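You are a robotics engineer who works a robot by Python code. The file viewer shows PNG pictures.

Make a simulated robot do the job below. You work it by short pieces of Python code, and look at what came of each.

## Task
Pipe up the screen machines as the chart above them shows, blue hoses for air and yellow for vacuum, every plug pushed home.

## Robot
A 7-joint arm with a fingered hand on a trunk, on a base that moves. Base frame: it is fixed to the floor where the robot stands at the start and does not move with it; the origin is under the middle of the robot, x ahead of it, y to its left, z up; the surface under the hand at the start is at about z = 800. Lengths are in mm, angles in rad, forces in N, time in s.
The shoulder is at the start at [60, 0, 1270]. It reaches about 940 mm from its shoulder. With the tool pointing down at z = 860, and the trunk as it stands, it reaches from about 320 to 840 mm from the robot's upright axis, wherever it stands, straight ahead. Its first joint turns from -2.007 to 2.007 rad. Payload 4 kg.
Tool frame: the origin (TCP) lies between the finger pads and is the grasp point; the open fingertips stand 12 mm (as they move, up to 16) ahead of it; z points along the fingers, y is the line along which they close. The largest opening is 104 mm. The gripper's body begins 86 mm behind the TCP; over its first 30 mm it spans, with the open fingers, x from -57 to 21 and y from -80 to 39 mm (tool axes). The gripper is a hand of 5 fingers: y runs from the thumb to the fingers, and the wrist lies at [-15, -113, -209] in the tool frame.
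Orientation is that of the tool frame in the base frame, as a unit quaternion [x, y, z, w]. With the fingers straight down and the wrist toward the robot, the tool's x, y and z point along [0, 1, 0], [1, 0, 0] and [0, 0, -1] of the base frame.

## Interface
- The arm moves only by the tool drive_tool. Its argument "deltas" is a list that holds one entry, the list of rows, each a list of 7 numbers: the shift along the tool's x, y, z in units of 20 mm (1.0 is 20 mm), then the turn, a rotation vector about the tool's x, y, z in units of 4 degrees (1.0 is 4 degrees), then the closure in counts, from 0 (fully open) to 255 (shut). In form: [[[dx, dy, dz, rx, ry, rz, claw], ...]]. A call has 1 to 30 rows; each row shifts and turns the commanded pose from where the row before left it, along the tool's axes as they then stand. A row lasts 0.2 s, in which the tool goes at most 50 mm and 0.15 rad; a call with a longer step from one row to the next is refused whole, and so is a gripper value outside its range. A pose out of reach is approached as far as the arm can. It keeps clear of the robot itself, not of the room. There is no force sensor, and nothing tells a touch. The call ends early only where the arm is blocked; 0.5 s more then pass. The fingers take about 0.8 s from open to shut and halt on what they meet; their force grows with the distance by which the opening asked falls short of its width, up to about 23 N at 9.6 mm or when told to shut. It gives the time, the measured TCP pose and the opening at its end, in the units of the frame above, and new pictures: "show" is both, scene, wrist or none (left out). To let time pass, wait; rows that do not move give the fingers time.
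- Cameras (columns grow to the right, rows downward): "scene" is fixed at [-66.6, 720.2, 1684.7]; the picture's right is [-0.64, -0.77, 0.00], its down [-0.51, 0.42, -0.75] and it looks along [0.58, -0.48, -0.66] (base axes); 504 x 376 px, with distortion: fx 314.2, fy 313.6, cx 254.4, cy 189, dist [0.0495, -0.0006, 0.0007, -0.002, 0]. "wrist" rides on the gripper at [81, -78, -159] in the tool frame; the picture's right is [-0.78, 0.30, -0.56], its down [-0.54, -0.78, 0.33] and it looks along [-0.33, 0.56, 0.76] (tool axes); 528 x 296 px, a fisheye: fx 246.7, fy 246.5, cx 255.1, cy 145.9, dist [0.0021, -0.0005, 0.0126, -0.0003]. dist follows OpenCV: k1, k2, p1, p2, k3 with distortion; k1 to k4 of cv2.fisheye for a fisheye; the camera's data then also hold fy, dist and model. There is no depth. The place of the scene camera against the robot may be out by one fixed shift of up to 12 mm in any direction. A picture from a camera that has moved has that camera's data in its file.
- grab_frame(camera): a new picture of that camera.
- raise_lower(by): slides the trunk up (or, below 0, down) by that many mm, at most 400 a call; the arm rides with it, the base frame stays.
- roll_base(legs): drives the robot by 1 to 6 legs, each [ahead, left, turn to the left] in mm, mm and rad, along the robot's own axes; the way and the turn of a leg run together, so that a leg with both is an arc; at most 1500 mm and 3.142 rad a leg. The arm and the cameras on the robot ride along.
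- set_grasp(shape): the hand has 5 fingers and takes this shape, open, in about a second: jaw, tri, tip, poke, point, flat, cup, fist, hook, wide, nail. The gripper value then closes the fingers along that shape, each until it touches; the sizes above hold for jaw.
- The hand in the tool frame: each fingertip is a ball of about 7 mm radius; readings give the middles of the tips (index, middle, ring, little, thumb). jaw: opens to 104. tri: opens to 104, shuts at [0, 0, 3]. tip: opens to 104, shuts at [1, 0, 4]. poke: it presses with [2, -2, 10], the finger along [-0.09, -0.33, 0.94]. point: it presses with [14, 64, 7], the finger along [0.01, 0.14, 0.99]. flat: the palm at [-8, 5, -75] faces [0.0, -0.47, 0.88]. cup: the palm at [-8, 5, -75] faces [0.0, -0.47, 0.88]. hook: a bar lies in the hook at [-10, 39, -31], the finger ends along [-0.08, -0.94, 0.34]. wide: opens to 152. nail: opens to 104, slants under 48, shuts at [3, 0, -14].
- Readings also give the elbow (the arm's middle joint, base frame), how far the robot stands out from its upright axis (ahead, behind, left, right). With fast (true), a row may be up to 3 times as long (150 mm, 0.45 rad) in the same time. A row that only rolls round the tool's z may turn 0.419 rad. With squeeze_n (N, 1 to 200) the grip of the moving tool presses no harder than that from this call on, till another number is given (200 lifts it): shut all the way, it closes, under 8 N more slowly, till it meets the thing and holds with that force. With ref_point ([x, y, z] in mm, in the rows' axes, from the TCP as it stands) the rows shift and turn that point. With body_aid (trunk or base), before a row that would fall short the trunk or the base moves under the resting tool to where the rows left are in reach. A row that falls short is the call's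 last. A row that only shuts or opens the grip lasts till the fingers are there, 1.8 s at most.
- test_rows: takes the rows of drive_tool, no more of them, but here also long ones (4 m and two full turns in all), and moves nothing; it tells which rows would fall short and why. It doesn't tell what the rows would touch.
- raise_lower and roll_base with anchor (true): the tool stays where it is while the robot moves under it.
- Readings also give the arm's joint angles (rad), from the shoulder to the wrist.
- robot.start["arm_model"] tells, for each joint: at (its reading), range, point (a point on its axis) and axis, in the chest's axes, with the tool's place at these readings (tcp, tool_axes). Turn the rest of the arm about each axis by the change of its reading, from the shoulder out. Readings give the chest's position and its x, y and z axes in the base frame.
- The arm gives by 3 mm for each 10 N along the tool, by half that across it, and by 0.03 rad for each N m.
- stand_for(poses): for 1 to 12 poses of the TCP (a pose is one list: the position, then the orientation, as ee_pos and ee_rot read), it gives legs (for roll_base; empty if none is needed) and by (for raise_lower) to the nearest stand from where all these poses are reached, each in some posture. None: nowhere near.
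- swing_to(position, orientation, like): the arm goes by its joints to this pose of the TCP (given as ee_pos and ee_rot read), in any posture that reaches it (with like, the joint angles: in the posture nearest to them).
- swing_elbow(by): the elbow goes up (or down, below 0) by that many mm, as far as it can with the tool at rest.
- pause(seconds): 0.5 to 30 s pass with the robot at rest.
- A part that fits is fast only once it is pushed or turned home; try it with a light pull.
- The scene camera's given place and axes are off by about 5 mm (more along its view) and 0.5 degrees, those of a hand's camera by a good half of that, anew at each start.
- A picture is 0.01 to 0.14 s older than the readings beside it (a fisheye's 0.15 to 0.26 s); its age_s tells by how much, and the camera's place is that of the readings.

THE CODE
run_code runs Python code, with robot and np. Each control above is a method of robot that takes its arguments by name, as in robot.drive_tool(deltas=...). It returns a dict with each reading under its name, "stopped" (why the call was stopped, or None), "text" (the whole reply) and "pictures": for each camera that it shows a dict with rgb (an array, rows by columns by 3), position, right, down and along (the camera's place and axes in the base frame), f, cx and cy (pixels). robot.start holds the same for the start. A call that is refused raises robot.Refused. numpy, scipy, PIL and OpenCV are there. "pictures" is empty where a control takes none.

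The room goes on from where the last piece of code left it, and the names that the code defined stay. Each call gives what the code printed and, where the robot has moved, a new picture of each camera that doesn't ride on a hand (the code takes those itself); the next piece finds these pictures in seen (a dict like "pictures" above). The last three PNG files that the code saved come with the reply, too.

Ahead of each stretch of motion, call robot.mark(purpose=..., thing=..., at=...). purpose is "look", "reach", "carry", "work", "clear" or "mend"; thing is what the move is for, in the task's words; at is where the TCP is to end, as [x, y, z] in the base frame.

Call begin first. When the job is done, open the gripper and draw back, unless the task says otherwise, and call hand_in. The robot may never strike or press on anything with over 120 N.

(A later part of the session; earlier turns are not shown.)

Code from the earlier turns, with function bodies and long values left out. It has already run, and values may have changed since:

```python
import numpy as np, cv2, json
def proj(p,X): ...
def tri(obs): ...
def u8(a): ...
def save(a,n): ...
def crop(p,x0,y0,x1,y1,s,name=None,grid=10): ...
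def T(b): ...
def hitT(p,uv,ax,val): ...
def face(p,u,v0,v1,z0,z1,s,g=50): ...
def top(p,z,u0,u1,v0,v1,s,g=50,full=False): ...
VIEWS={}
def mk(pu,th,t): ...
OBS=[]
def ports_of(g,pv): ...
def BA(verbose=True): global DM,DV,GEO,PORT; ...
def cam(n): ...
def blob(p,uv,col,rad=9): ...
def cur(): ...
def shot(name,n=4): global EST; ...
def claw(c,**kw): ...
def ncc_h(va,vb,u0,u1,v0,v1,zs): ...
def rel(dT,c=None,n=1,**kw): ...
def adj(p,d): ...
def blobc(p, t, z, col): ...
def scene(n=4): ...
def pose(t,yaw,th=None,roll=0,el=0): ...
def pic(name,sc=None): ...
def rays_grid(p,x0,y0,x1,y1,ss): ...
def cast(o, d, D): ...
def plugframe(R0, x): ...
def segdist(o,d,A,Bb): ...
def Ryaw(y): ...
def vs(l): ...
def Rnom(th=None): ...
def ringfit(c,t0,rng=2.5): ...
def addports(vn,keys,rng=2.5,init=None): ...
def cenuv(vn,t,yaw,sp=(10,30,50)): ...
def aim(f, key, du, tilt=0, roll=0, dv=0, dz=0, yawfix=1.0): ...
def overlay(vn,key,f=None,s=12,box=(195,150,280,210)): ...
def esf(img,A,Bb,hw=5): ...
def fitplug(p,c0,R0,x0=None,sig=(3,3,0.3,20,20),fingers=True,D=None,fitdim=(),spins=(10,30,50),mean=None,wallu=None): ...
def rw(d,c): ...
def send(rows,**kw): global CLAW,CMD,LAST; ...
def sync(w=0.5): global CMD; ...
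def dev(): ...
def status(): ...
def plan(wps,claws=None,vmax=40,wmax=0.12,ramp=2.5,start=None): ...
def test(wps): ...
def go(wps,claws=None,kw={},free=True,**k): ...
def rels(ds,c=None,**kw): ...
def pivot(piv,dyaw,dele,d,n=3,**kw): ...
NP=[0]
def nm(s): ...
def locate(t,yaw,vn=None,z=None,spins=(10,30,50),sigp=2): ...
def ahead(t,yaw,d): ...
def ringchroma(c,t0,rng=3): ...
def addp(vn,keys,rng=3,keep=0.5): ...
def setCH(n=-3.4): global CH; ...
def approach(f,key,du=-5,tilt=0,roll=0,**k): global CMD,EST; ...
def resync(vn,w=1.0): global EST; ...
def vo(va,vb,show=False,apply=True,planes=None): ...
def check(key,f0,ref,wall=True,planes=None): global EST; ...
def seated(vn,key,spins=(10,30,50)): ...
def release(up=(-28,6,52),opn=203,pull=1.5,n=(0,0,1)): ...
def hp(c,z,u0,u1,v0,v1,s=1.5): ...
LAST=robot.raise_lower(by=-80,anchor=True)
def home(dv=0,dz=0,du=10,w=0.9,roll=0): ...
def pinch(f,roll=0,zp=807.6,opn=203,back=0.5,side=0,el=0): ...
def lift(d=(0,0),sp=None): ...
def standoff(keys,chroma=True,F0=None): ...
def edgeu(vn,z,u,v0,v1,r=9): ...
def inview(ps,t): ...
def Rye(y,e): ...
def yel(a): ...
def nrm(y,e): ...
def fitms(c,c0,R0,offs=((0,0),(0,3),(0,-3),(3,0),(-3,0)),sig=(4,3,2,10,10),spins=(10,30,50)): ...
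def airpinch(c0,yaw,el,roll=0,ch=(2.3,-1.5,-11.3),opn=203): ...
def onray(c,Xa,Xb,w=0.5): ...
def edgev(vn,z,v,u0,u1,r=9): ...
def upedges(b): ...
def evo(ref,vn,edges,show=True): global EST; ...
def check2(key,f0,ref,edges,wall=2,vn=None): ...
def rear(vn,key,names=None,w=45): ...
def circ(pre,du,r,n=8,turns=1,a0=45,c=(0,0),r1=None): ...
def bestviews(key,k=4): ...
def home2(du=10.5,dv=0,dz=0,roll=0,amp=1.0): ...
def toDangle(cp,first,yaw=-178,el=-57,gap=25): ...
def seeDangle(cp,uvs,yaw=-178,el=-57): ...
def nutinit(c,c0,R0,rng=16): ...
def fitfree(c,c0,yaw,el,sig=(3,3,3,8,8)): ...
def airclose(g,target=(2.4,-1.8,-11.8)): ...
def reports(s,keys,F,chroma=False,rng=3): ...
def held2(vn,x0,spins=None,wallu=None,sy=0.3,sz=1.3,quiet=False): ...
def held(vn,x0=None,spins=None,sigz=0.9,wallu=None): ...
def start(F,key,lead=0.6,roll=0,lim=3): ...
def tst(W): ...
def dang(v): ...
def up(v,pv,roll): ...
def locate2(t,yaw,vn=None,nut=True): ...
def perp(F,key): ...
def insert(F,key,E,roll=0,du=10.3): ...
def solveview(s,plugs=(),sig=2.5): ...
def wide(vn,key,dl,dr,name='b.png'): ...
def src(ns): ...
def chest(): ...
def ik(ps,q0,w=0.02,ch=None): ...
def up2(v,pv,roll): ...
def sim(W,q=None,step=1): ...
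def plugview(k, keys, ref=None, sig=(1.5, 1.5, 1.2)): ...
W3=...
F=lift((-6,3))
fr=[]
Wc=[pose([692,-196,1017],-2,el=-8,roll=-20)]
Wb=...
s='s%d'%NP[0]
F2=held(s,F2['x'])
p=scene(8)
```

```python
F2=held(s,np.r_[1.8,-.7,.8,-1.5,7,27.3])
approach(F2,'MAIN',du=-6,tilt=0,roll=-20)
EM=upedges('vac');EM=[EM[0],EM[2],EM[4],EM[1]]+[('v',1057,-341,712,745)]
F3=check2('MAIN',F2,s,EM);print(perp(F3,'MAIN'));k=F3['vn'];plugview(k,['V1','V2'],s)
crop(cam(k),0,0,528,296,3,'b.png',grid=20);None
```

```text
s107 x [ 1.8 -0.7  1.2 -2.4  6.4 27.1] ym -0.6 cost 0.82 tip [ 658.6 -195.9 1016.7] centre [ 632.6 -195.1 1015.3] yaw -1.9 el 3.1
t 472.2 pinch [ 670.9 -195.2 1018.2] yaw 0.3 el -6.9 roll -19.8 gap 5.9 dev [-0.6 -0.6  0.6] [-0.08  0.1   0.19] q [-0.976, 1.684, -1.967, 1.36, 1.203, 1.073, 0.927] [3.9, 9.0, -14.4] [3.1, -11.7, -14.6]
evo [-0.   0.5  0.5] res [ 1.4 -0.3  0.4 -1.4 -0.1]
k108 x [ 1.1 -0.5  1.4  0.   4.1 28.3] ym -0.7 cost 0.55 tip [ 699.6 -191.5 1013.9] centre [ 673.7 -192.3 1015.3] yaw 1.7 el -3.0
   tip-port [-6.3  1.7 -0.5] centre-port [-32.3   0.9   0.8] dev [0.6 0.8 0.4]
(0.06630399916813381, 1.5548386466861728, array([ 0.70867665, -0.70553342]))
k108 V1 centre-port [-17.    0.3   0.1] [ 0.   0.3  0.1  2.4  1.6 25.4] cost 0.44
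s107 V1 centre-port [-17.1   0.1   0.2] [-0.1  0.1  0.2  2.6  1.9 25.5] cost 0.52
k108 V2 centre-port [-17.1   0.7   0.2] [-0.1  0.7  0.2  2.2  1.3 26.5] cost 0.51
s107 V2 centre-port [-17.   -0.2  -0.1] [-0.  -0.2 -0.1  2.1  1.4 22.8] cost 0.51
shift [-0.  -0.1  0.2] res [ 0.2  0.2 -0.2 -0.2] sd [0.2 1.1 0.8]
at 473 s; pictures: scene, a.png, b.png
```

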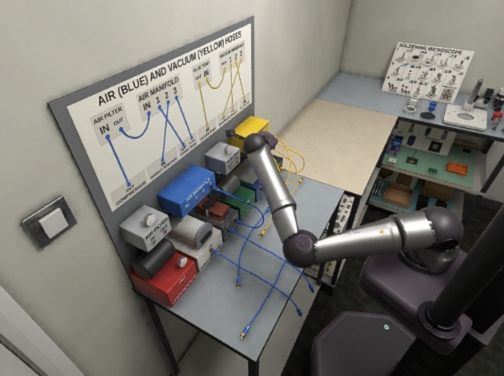

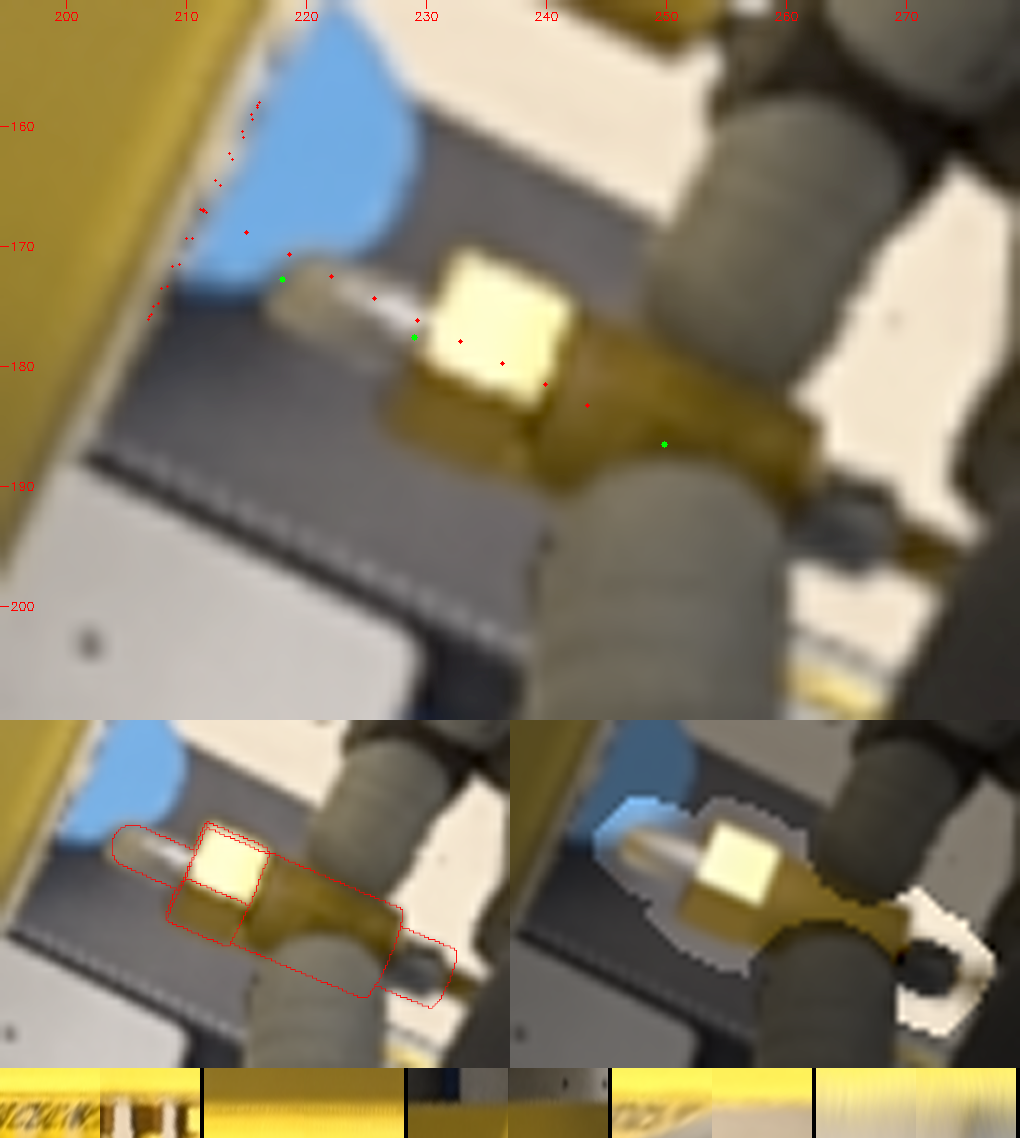

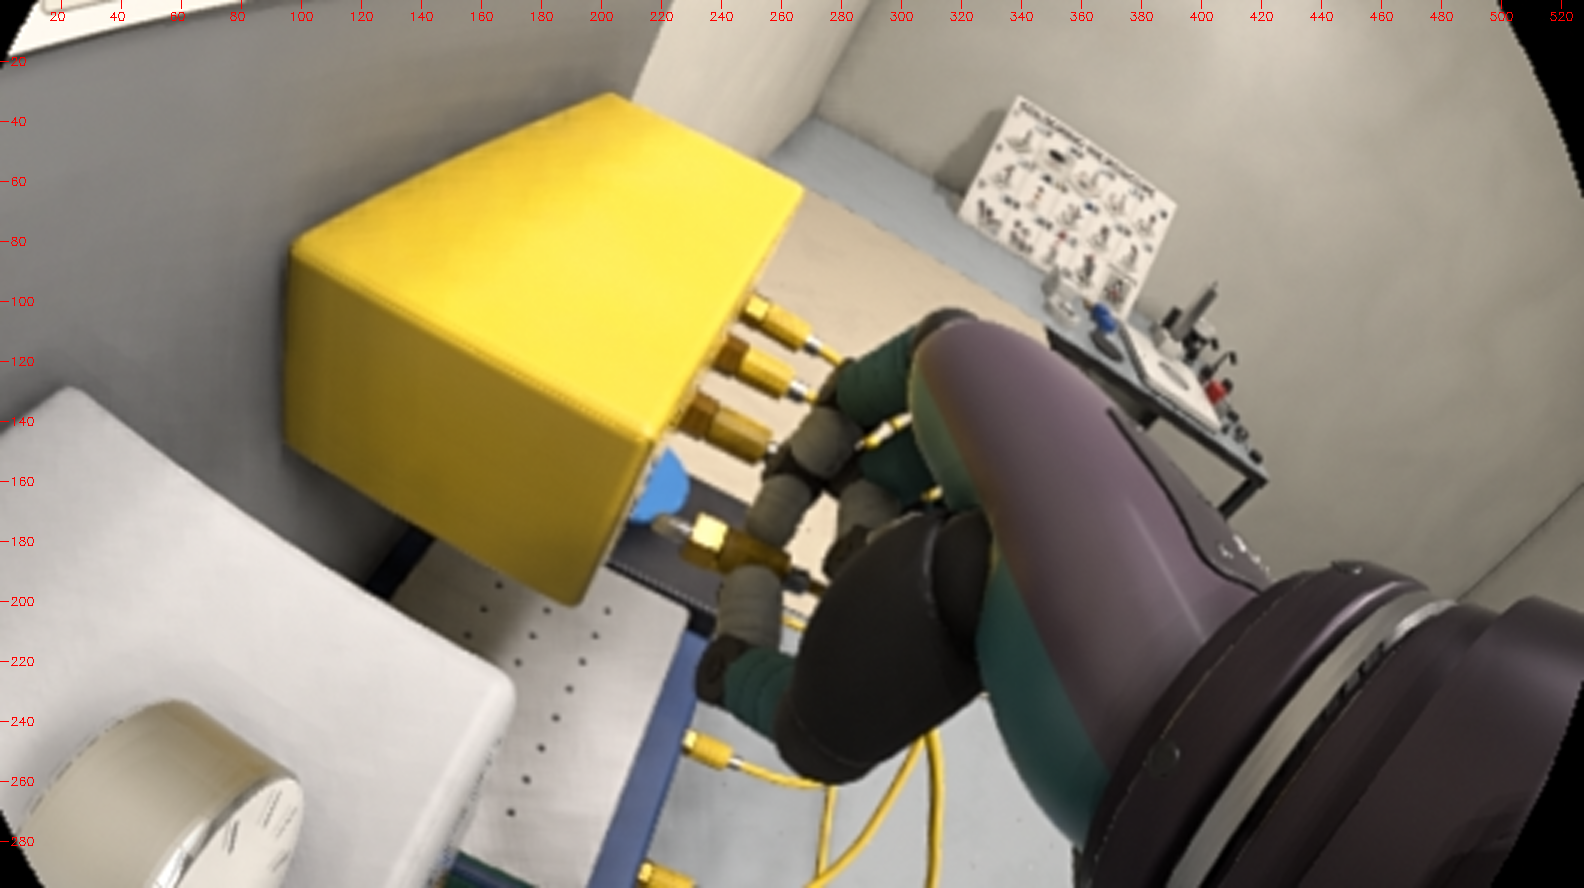

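```python
c=cam(k);X,e=tri([(p,(228.3,148.5)),(c,(78,279))]);print(T(X).round(1),e,T(c['position']).round(1))
for uv in [(60,234),(98,260),(40,242),(100,268)]: print(uv,hitT(c,uv,1,T(X)[1]).round(0),hitT(c,uv,0,T(X)[0]).round(0))
r_=cam('r104');print(T(r_['position']))
save(np.hstack([crop(p,205,130,255,180,14,None),cv2.resize(crop(c,0,196,150,296,7,None),(1050,700))]),'a.png')
```

```text
[ 725.4  -70.7 1069.6] [array([0.6, 0.1]), array([-6.8, -1.2])] [ 701.4  -62.3 1146. ]
(60, 234) [ 718.  -71. 1110.] [ 725.  -74. 1094.]
(98, 260) [ 711.  -71. 1110.] [ 725.  -84. 1055.]
(40, 242) [ 730.  -71. 1090.] [ 725.  -69. 1099.]
(100, 268) [ 711.  -71. 1106.] [ 725.  -83. 1046.]
[ 681.28189483 -329.13331746 1257.41719964]
at 473 s; pictures: a.png
```

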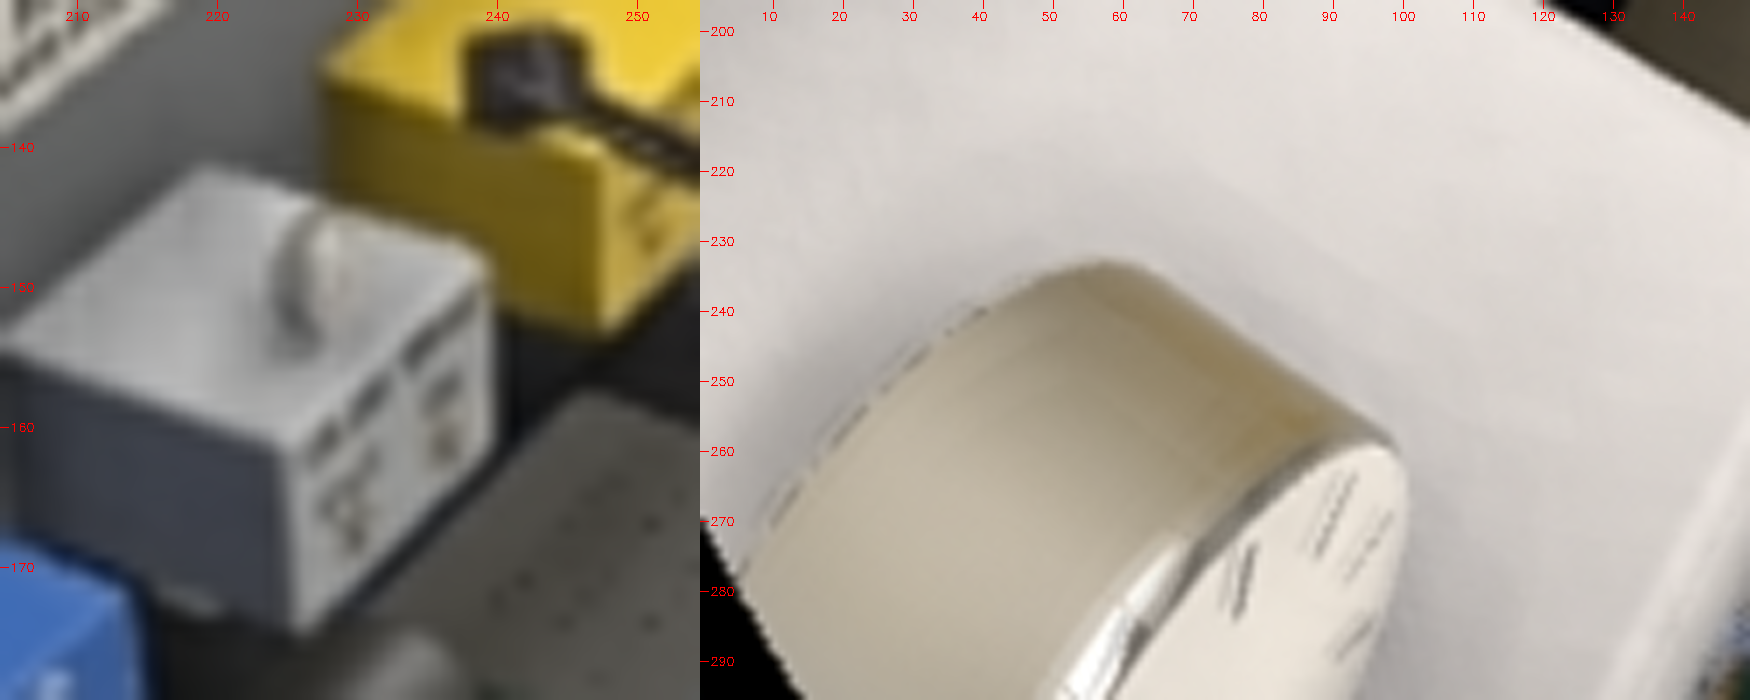

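```python
mk('work','yellow hose plug into VACUUM MANIFOLD main port',[689,-193,1013])
pivot(F3['c'],-2.0,2.0,[3.2,-0.3,-0.4],n=3)
G=check2('MAIN',F3,k,EM);print(perp(G,'MAIN'));plugview(G['vn'],['V1','V2'],s);None
```

```text
t 473.6 pinch [ 674.2 -195.3 1018.5] yaw -1.6 el -5.0 roll -19.7 gap 5.9 dev [-0.1 -0.3  1.2] [0.13 0.11 0.26] q [-0.969, 1.693, -1.974, 1.34, 1.192, 1.086, 0.995] [3.9, 9.0, -14.4] [3.1, -11.7, -14.6]
evo [-0.2 -0.4 -0.6] res [-1.1 -0.1 -0.1  1.   0.4]
k109 x [ 0.9 -0.6  1.2  0.3  2.8 27.2] ym -0.7 cost 0.65 tip [ 702.2 -192.7 1013.2] centre [ 676.3 -192.5 1014.3] yaw -0.5 el -2.3
   tip-port [-3.7  0.5 -1.2] centre-port [-29.7   0.7  -0.2] dev [ 0.3  1.  -0. ]
(0.6195706104854956, 1.2119070034033141, array([ 0.71233569, -0.70183891]))
k109 V1 centre-port [-17.5   0.4   0.2] [-0.5  0.4  0.2  1.1  1.  24.6] cost 0.44
s107 V1 centre-port [-17.1   0.1   0.2] [-0.1  0.1  0.2  2.6  1.9 25.5] cost 0.52
k109 V2 centre-port [-17.7   0.4   0. ] [-0.7  0.4  0.   1.5  1.2 25.9] cost 0.52
s107 V2 centre-port [-17.   -0.2  -0.1] [-0.  -0.2 -0.1  2.1  1.4 22.8] cost 0.51
shift [ 0.5 -0.1  0.2] res [ 0.2  0.2 -0.3 -0.3] sd [0.2 1.1 0.8]
at 474 s; pictures: scene, a.png
```

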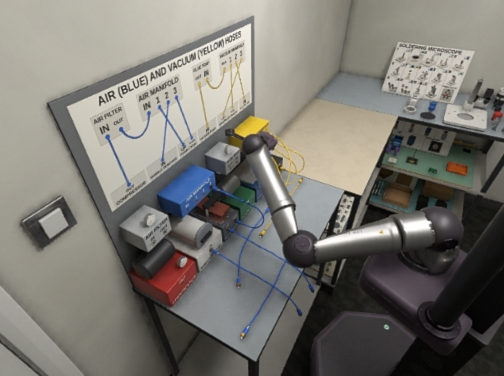

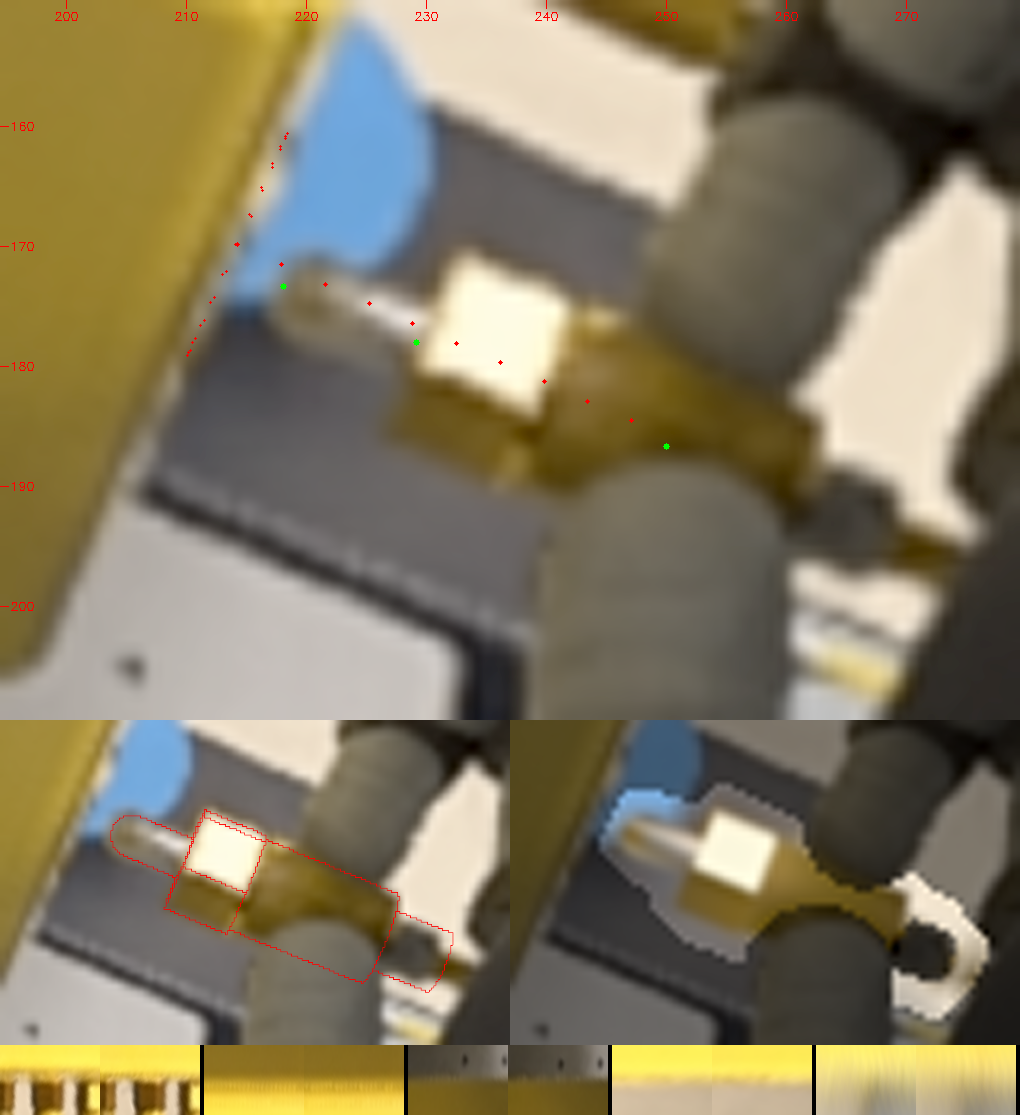

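```python
rels([[1,-0.6,0.9],[2,0,0],[2.5,0,0],[2.2,0.4,-0.1],[0,0,0]])
G=check2('MAIN',G,k,EM);print(perp(G,'MAIN'));plugview(G['vn'],['V1','V2'],s);None
```

```text
t 475.4 pinch [ 681.2 -195.6 1017.3] yaw -1.9 el -4.8 roll -19.7 gap 5.8 dev [-0.8 -0.4 -0.8] [ 0.15 -0.06 -0.06] q [-0.948, 1.696, -1.993, 1.306, 1.201, 1.103, 1.011] [3.9, 9.0, -14.4] [3.0, -12.5, -15.8]
evo [-1.7 -1.7 -0.1] res [-1.6 -0.1 -0.2  1.2  0.3]
k110 x [-0.2 -0.4  1.9  0.   1.1 27.5] ym -0.2 cost 0.68 tip [ 706.9 -194.  1013.5] centre [ 680.9 -193.3 1015.2] yaw -1.5 el -3.9
   tip-port [ 0.9 -0.8 -1. ] centre-port [-25.   -0.1   0.8] dev [-1.8 -0.  -0.5]
(-0.6210001305188474, 0.10130723657981511, array([ 0.71798324, -0.69606039]))
k110 V1 centre-port [-17.    0.2   0.1] [ 0.   0.2  0.1 -0.8 -0.3 27.8] cost 0.97
s107 V1 centre-port [-17.1   0.1   0.2] [-0.1  0.1  0.2  2.6  1.9 25.5] cost 0.52
k110 V2 centre-port [-18.2   0.4   0.1] [-1.2  0.4  0.1 -2.  -0.2 23.7] cost 0.80
s107 V2 centre-port [-17.   -0.2  -0.1] [-0.  -0.2 -0.1  2.1  1.4 22.8] cost 0.51
shift [0.5 0.1 0.3] res [ 1.9  1.  -2.2 -1.2] sd [0.2 1.1 0.8]
at 476 s; pictures: scene, a.png
```

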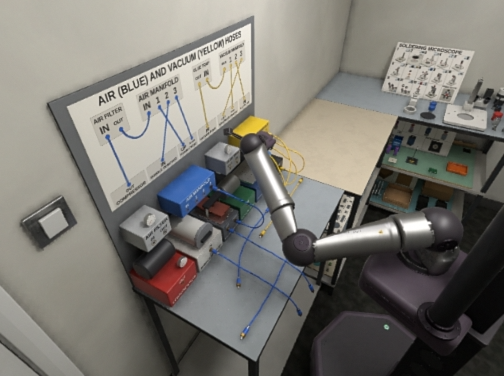

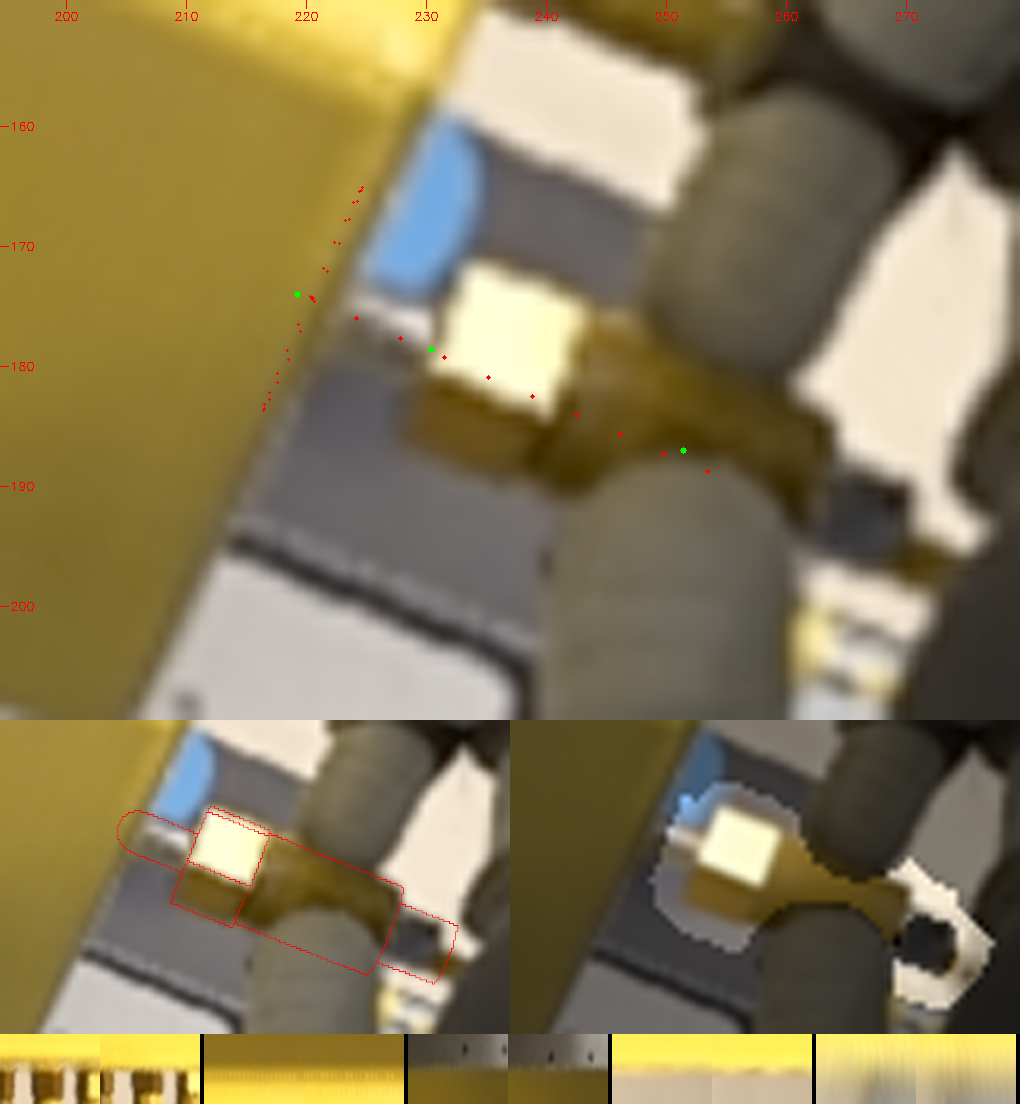

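```python
ims=[]
for n_ in (G['vn'],):
    t=T(PORT['MAIN']);a=top(cam(n_),t[2],int(t[0])-45,int(t[0])+6,int(t[1])-95,int(t[1])+15,10,g=10,full=True);ims.append(u8(255*(a/255.)**0.7))
save(vs(ims),'b.png');print(T(cam(G['vn'])['position']))
```

```text
[ 710.15029859  -64.92377874 1146.76254076]
at 476 s; pictures: b.png
```

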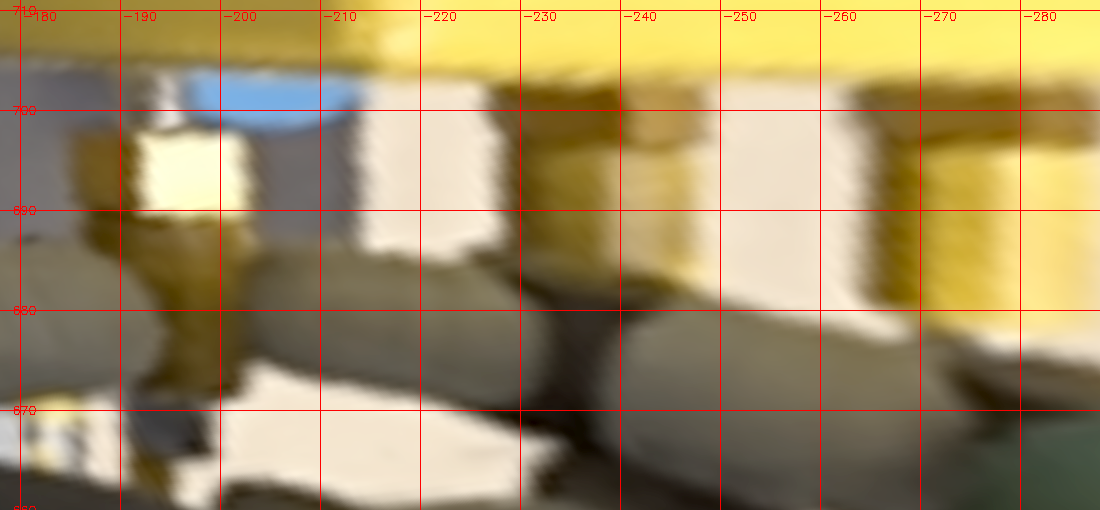

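```python
home2(10.3,0.3,-0.3,roll=-20)
H=check2('MAIN',G,k,EM)
def wide2(vn,key,dl,dr,s=10,name='b.png'):
    t=T(PORT[key]);a=top(cam(vn),t[2],int(t[0])-45,int(t[0])+6,int(t[1])-dr,int(t[1])+dl,s,g=10,full=True);save(u8(255*(a/255.)**0.7),name)
wide2(H['vn'],'MAIN',15,95)
```

```text
t 477.9 pinch [ 690.  -193.7 1018.2] yaw -2.0 el -4.8 roll -19.8 gap 5.8 dev [-2.4  0.1  0.8] [ 0.05 -0.07 -0.19] q [-0.93, 1.689, -1.993, 1.262, 1.185, 1.114, 1.042] [3.9, 9.0, -14.4] [2.4, -11.1, -15.8]
evo [-1.6 -1.1 -0.7] res [-1.8 -0.  -0.3  1.3  0.4]
k111 x [-1.8 -1.   1.6 -3.5 -1.8 28.3] ym -1.0 cost 0.76 tip [ 713.2 -194.9 1012.8] centre [ 687.4 -192.1 1015.2] yaw -6.0 el -5.3
   tip-port [ 7.2 -1.6 -1.7] centre-port [-18.5   1.1   0.7] dev [-4.   0.3  0.1]
at 478 s; pictures: scene, a.png, b.png
```

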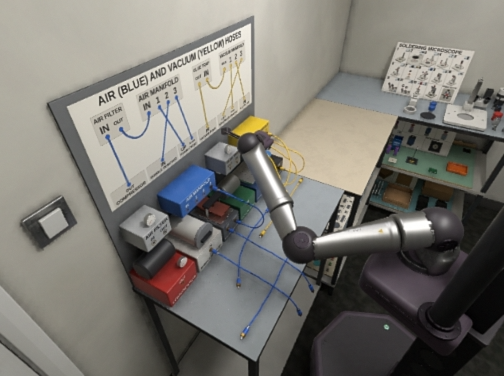

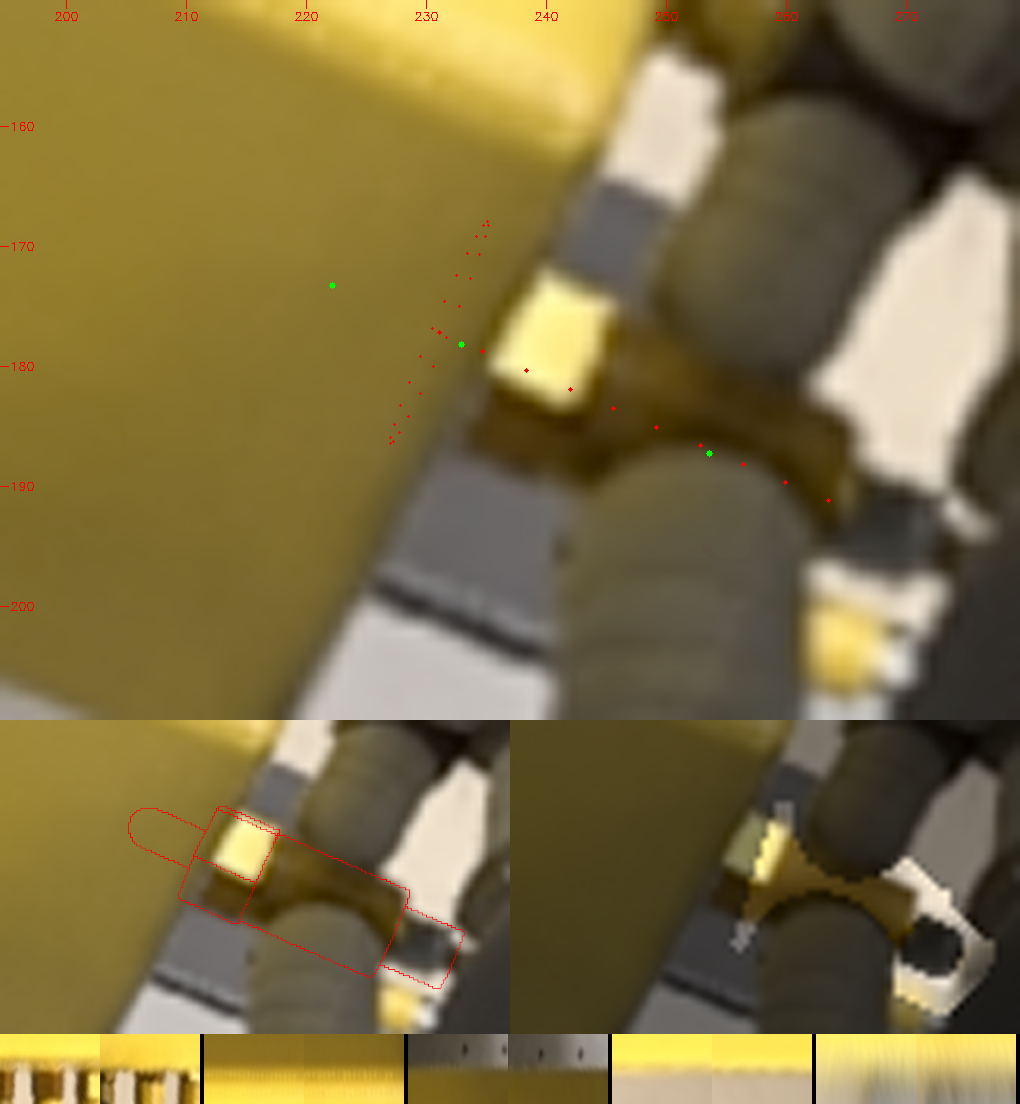

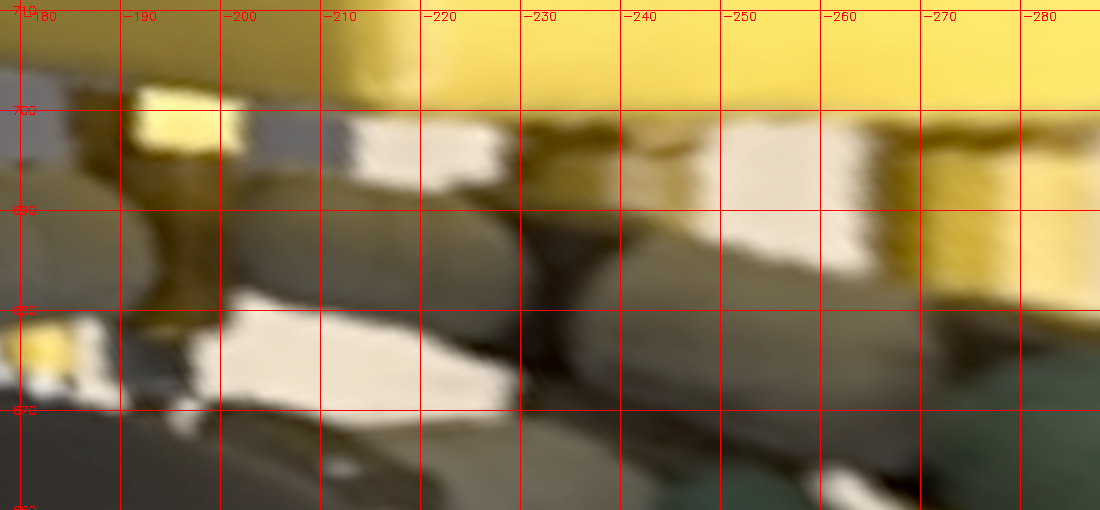

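```python
mk('clear','yellow hose plug in VACUUM MANIFOLD main port',[655,-176,1068])
release(up=(-34,18,50),opn=208,n=(0,0.34,0.94))
vn=nm('r');shot(vn);[seated(vn,k_) for k_ in ('MAIN','V1','V2')];wide2(vn,'MAIN',15,135,s=8)
p=scene(8);save(np.hstack([crop(cam(vn),0,0,528,296,2,None,grid=20),cv2.resize(crop(p,230,150,350,270,7,None,grid=10),(592,592))]),'a.png')
```

```text
t 478.7 pinch [ 686.9 -193.6 1017.8] yaw -1.8 el -4.8 roll -19.7 gap 5.7 dev [0.1 0.  0.3] [ 0.14 -0.04  0.05] q [-0.939, 1.689, -1.988, 1.279, 1.189, 1.105, 1.03] [3.9, 9.0, -14.4] [4.1, -10.7, -16.0]
t 480.6 pinch [ 654.9 -174.2 1065.8] yaw -1.7 el -4.9 roll -19.8 gap 20.0 dev [ 1.6  1.4 -1.7] [0.03 0.11 0.13] q [-1.019, 1.627, -2.04, 1.384, 1.154, 1.154, 0.93] [2.7, 16.4, -14.1] [2.0, -17.0, -15.5]
r112 MAIN centre-port [-18.1  -0.4   0.1] [-1.1 -0.4  0.1 -3.1 -0.2  6.3] cost 0.52
r112 V1 centre-port [-18.1  -0.2   0.1] [-1.1 -0.2  0.1 -2.6  1.4 25.3] cost 0.74
r112 V2 centre-port [-18.   -0.8   0.2] [-1.  -0.8  0.2 -0.3  0.8 22.9] cost 0.47
at 481 s; pictures: scene, b.png, a.png
```

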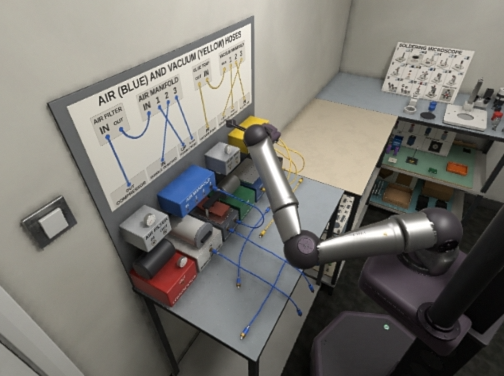

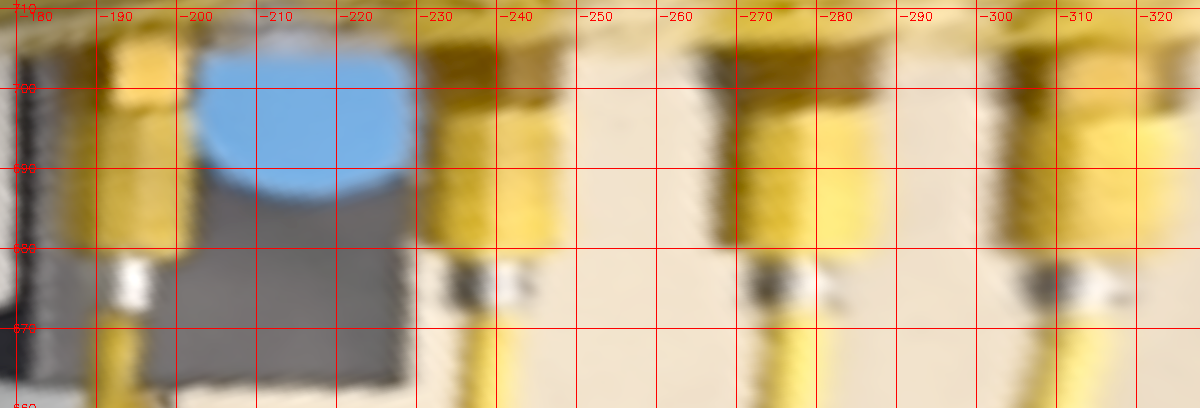

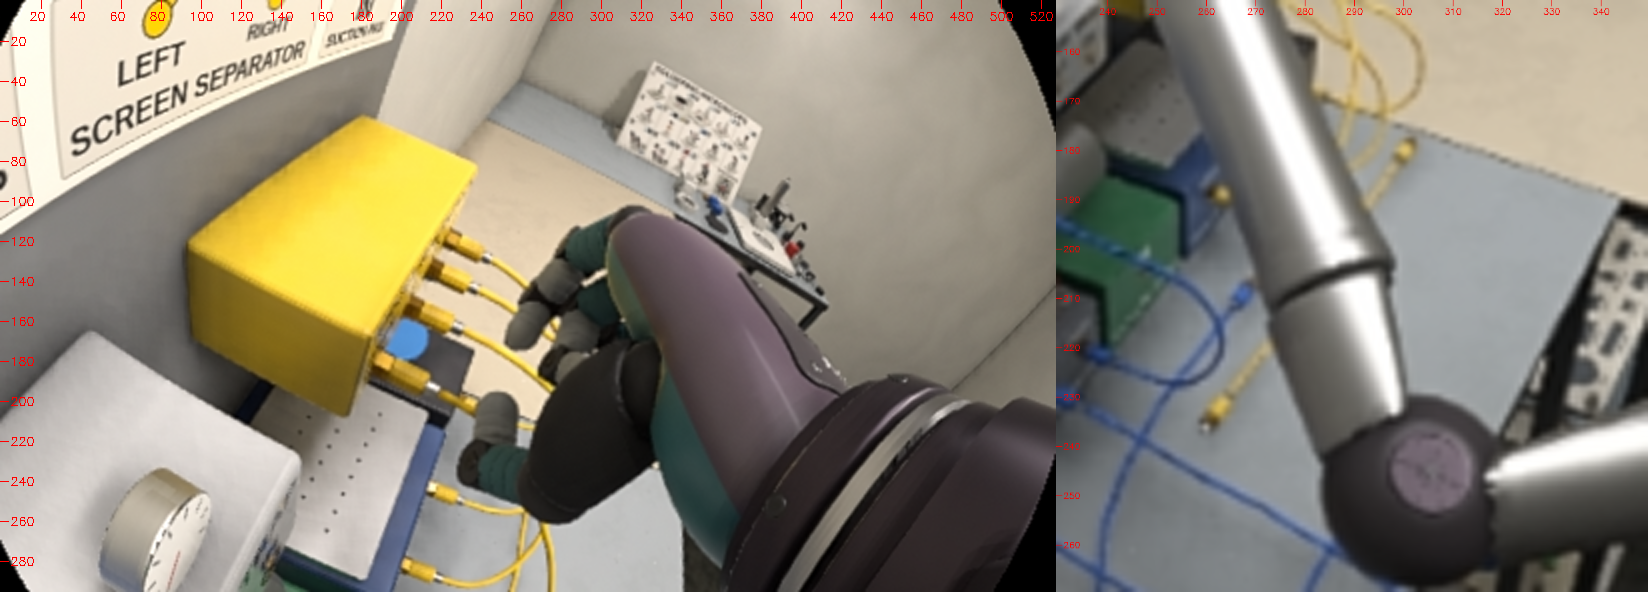

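```python
ims=[]
for n_ in ('k108','k109'):
    c=cam(n_);print(T(c['position']));uv=proj(c,PORT['V2']);x,y=int(uv[0]),int(uv[1]);a=crop(c,x-25,y-30,x+45,y+32,11,None,grid=0);ims.append(u8(255*(a/255.)**0.7))
    [seated(n_,k_) for k_ in ('V1','V2','V3')]
save(np.hstack(ims),'a.png')
ims=[]
for n_ in ('k108','k109','s107','r112'):
    a=face(cam(n_),0,0,1,0,1,1) if False else top(cam(n_),1014.4,665,712,-335,-225,9,g=10,full=True);ims.append(u8(255*(a/255.)**0.7))
save(vs(ims),'b.png')
```

```text
[ 701.38848308  -62.25043879 1145.97882176]
k108 V1 centre-port [-17.    0.3   0.1] [ 0.   0.3  0.1  2.4  1.6 25.4] cost 0.44
k108 V2 centre-port [-17.1   0.7   0.2] [-0.1  0.7  0.2  2.2  1.3 26.5] cost 0.51
k108 V3 centre-port [-17.3   2.7   0. ] [-0.3  2.7  0.  -3.6  1.8 44.8] cost 0.42
[ 704.19494453  -63.39495121 1146.1924147 ]
k109 V1 centre-port [-17.5   0.4   0.2] [-0.5  0.4  0.2  1.1  1.  24.6] cost 0.44
k109 V2 centre-port [-17.7   0.4   0. ] [-0.7  0.4  0.   1.5  1.2 25.9] cost 0.52
k109 V3 centre-port [-17.8   2.5   0.1] [-0.8  2.5  0.1 -5.4  1.1 42.2] cost 0.53
at 481 s; pictures: a.png, b.png
```

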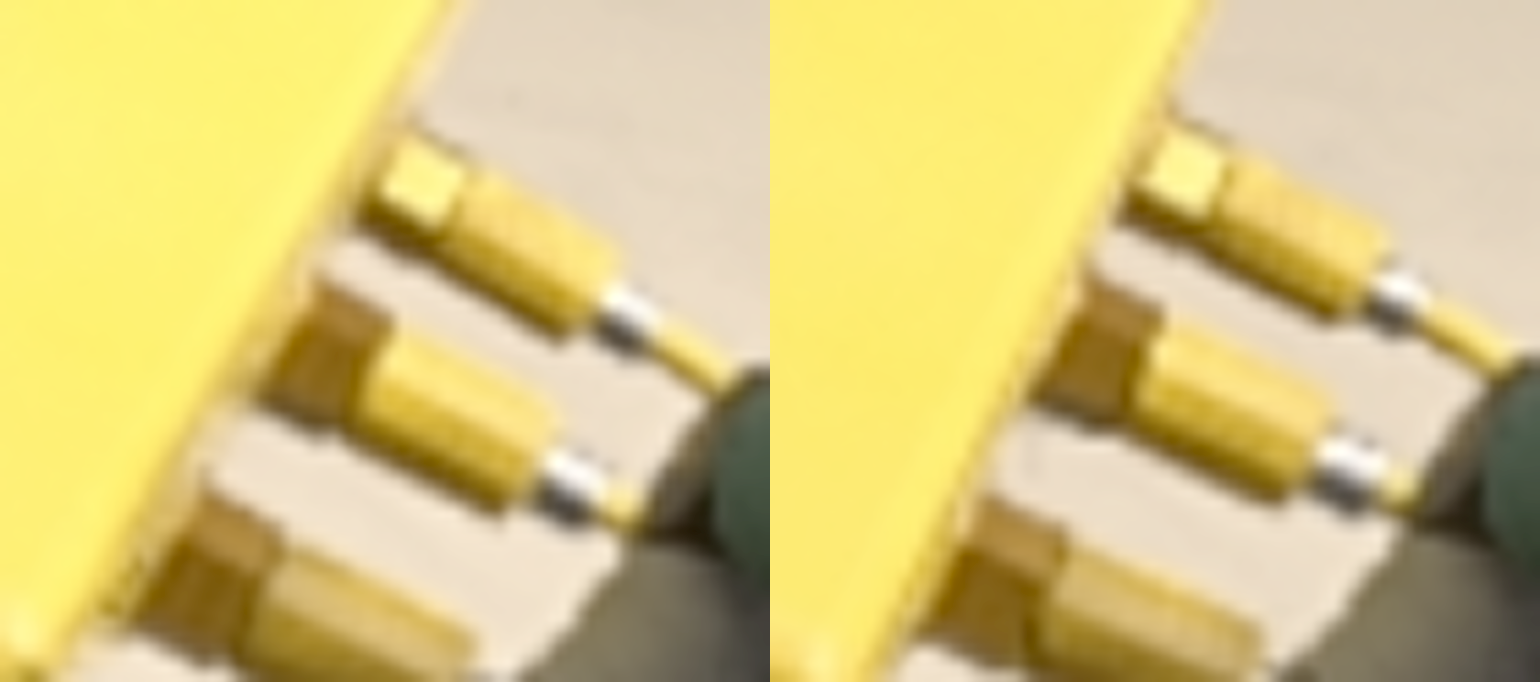

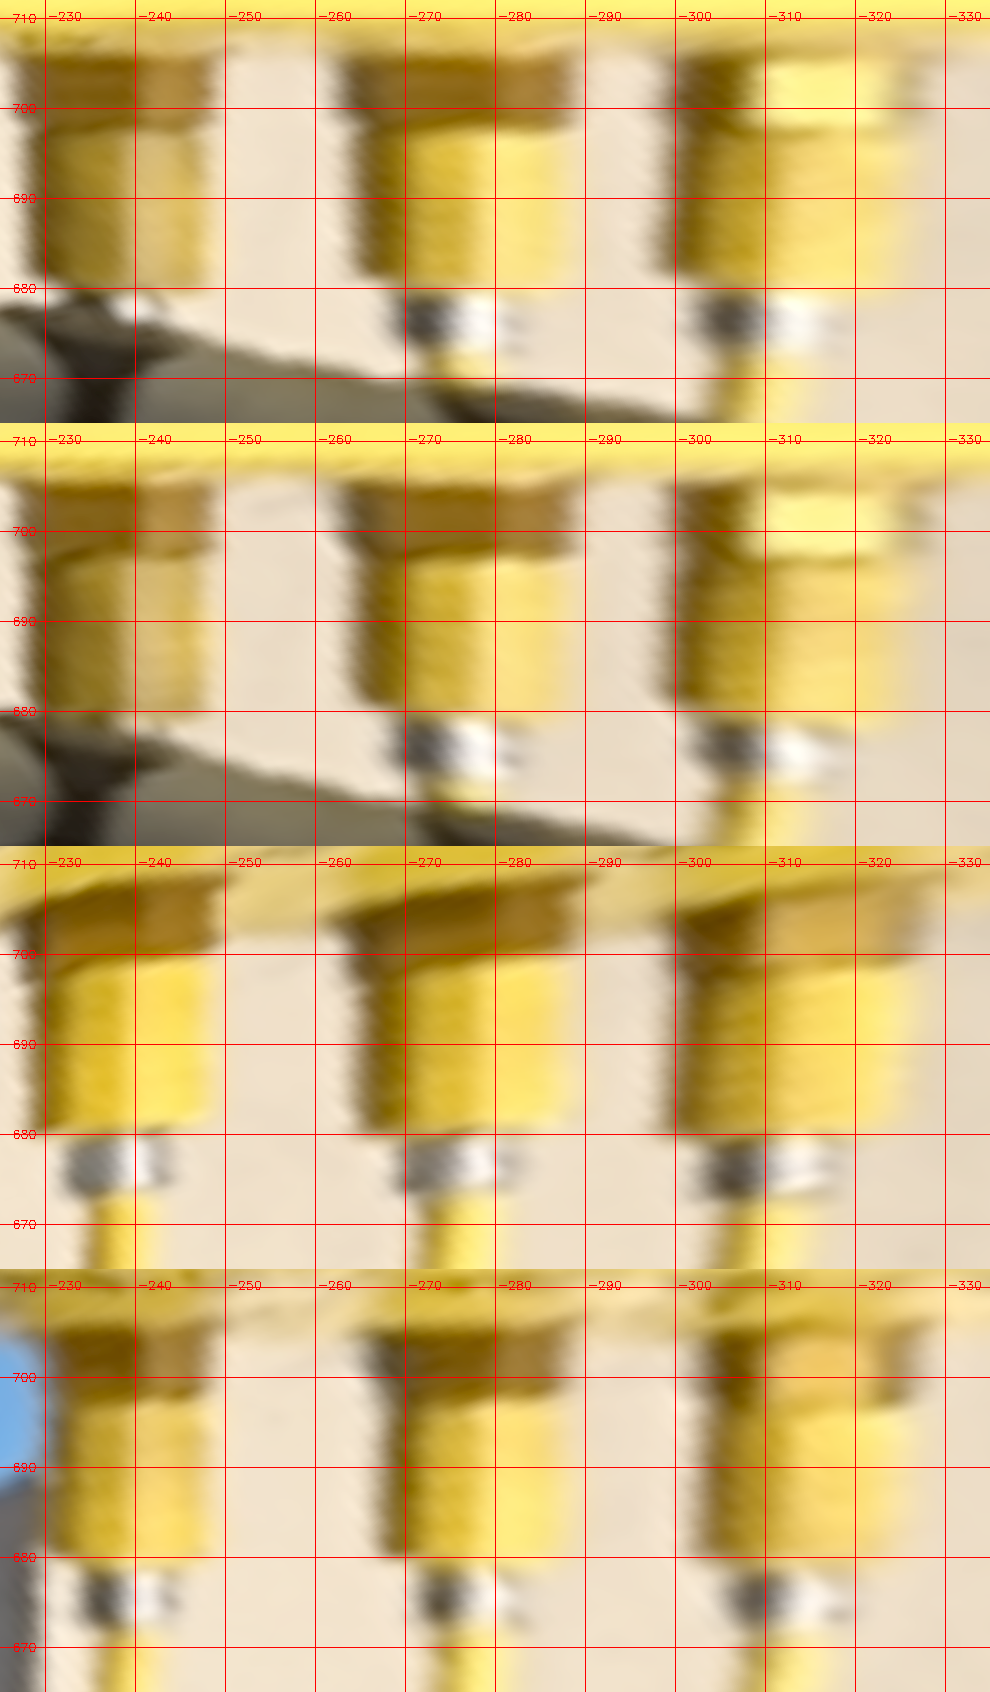

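```python
W4=[pose([550,-135,1068],40,el=-6,roll=-10),pose([462,-85,990],98,el=-8),pose([468,-85,905],135,el=-8)]
W5=[pose([490,-97,830],150,el=-8),pose([490,-97,807],150,el=-8)]+W3[5:]
print(tst(W4),tst(W4+W5))
mk('reach','loose end of the yellow hose from the main port',[490,-97,807])
go(W4,[207,206,205],vmax=40,wmax=0.14)
print(T(LAST['elbow']))
vn=nm('h');c=shot(vn);crop(c,0,0,528,296,3,'a.png',grid=20);save(top(c,805.6,400,620,-220,40,5,g=20),'b.png')
```

```text
ok ok
t 485.2 pinch [466.3 -83.6 905.8] yaw 134.7 el -7.9 roll 0.1 gap 19.9 dev [-1.7  1.4  0.8] [-0.02  0.13 -0.3 ] q [-0.757, 1.08, -1.237, 1.859, 1.606, 1.67, -2.066] [2.7, 16.4, -14.1] [2.0, -17.0, -15.5]
[ 343.69614406   96.85824982 1233.        ]
at 485 s; pictures: scene, a.png, b.png
```

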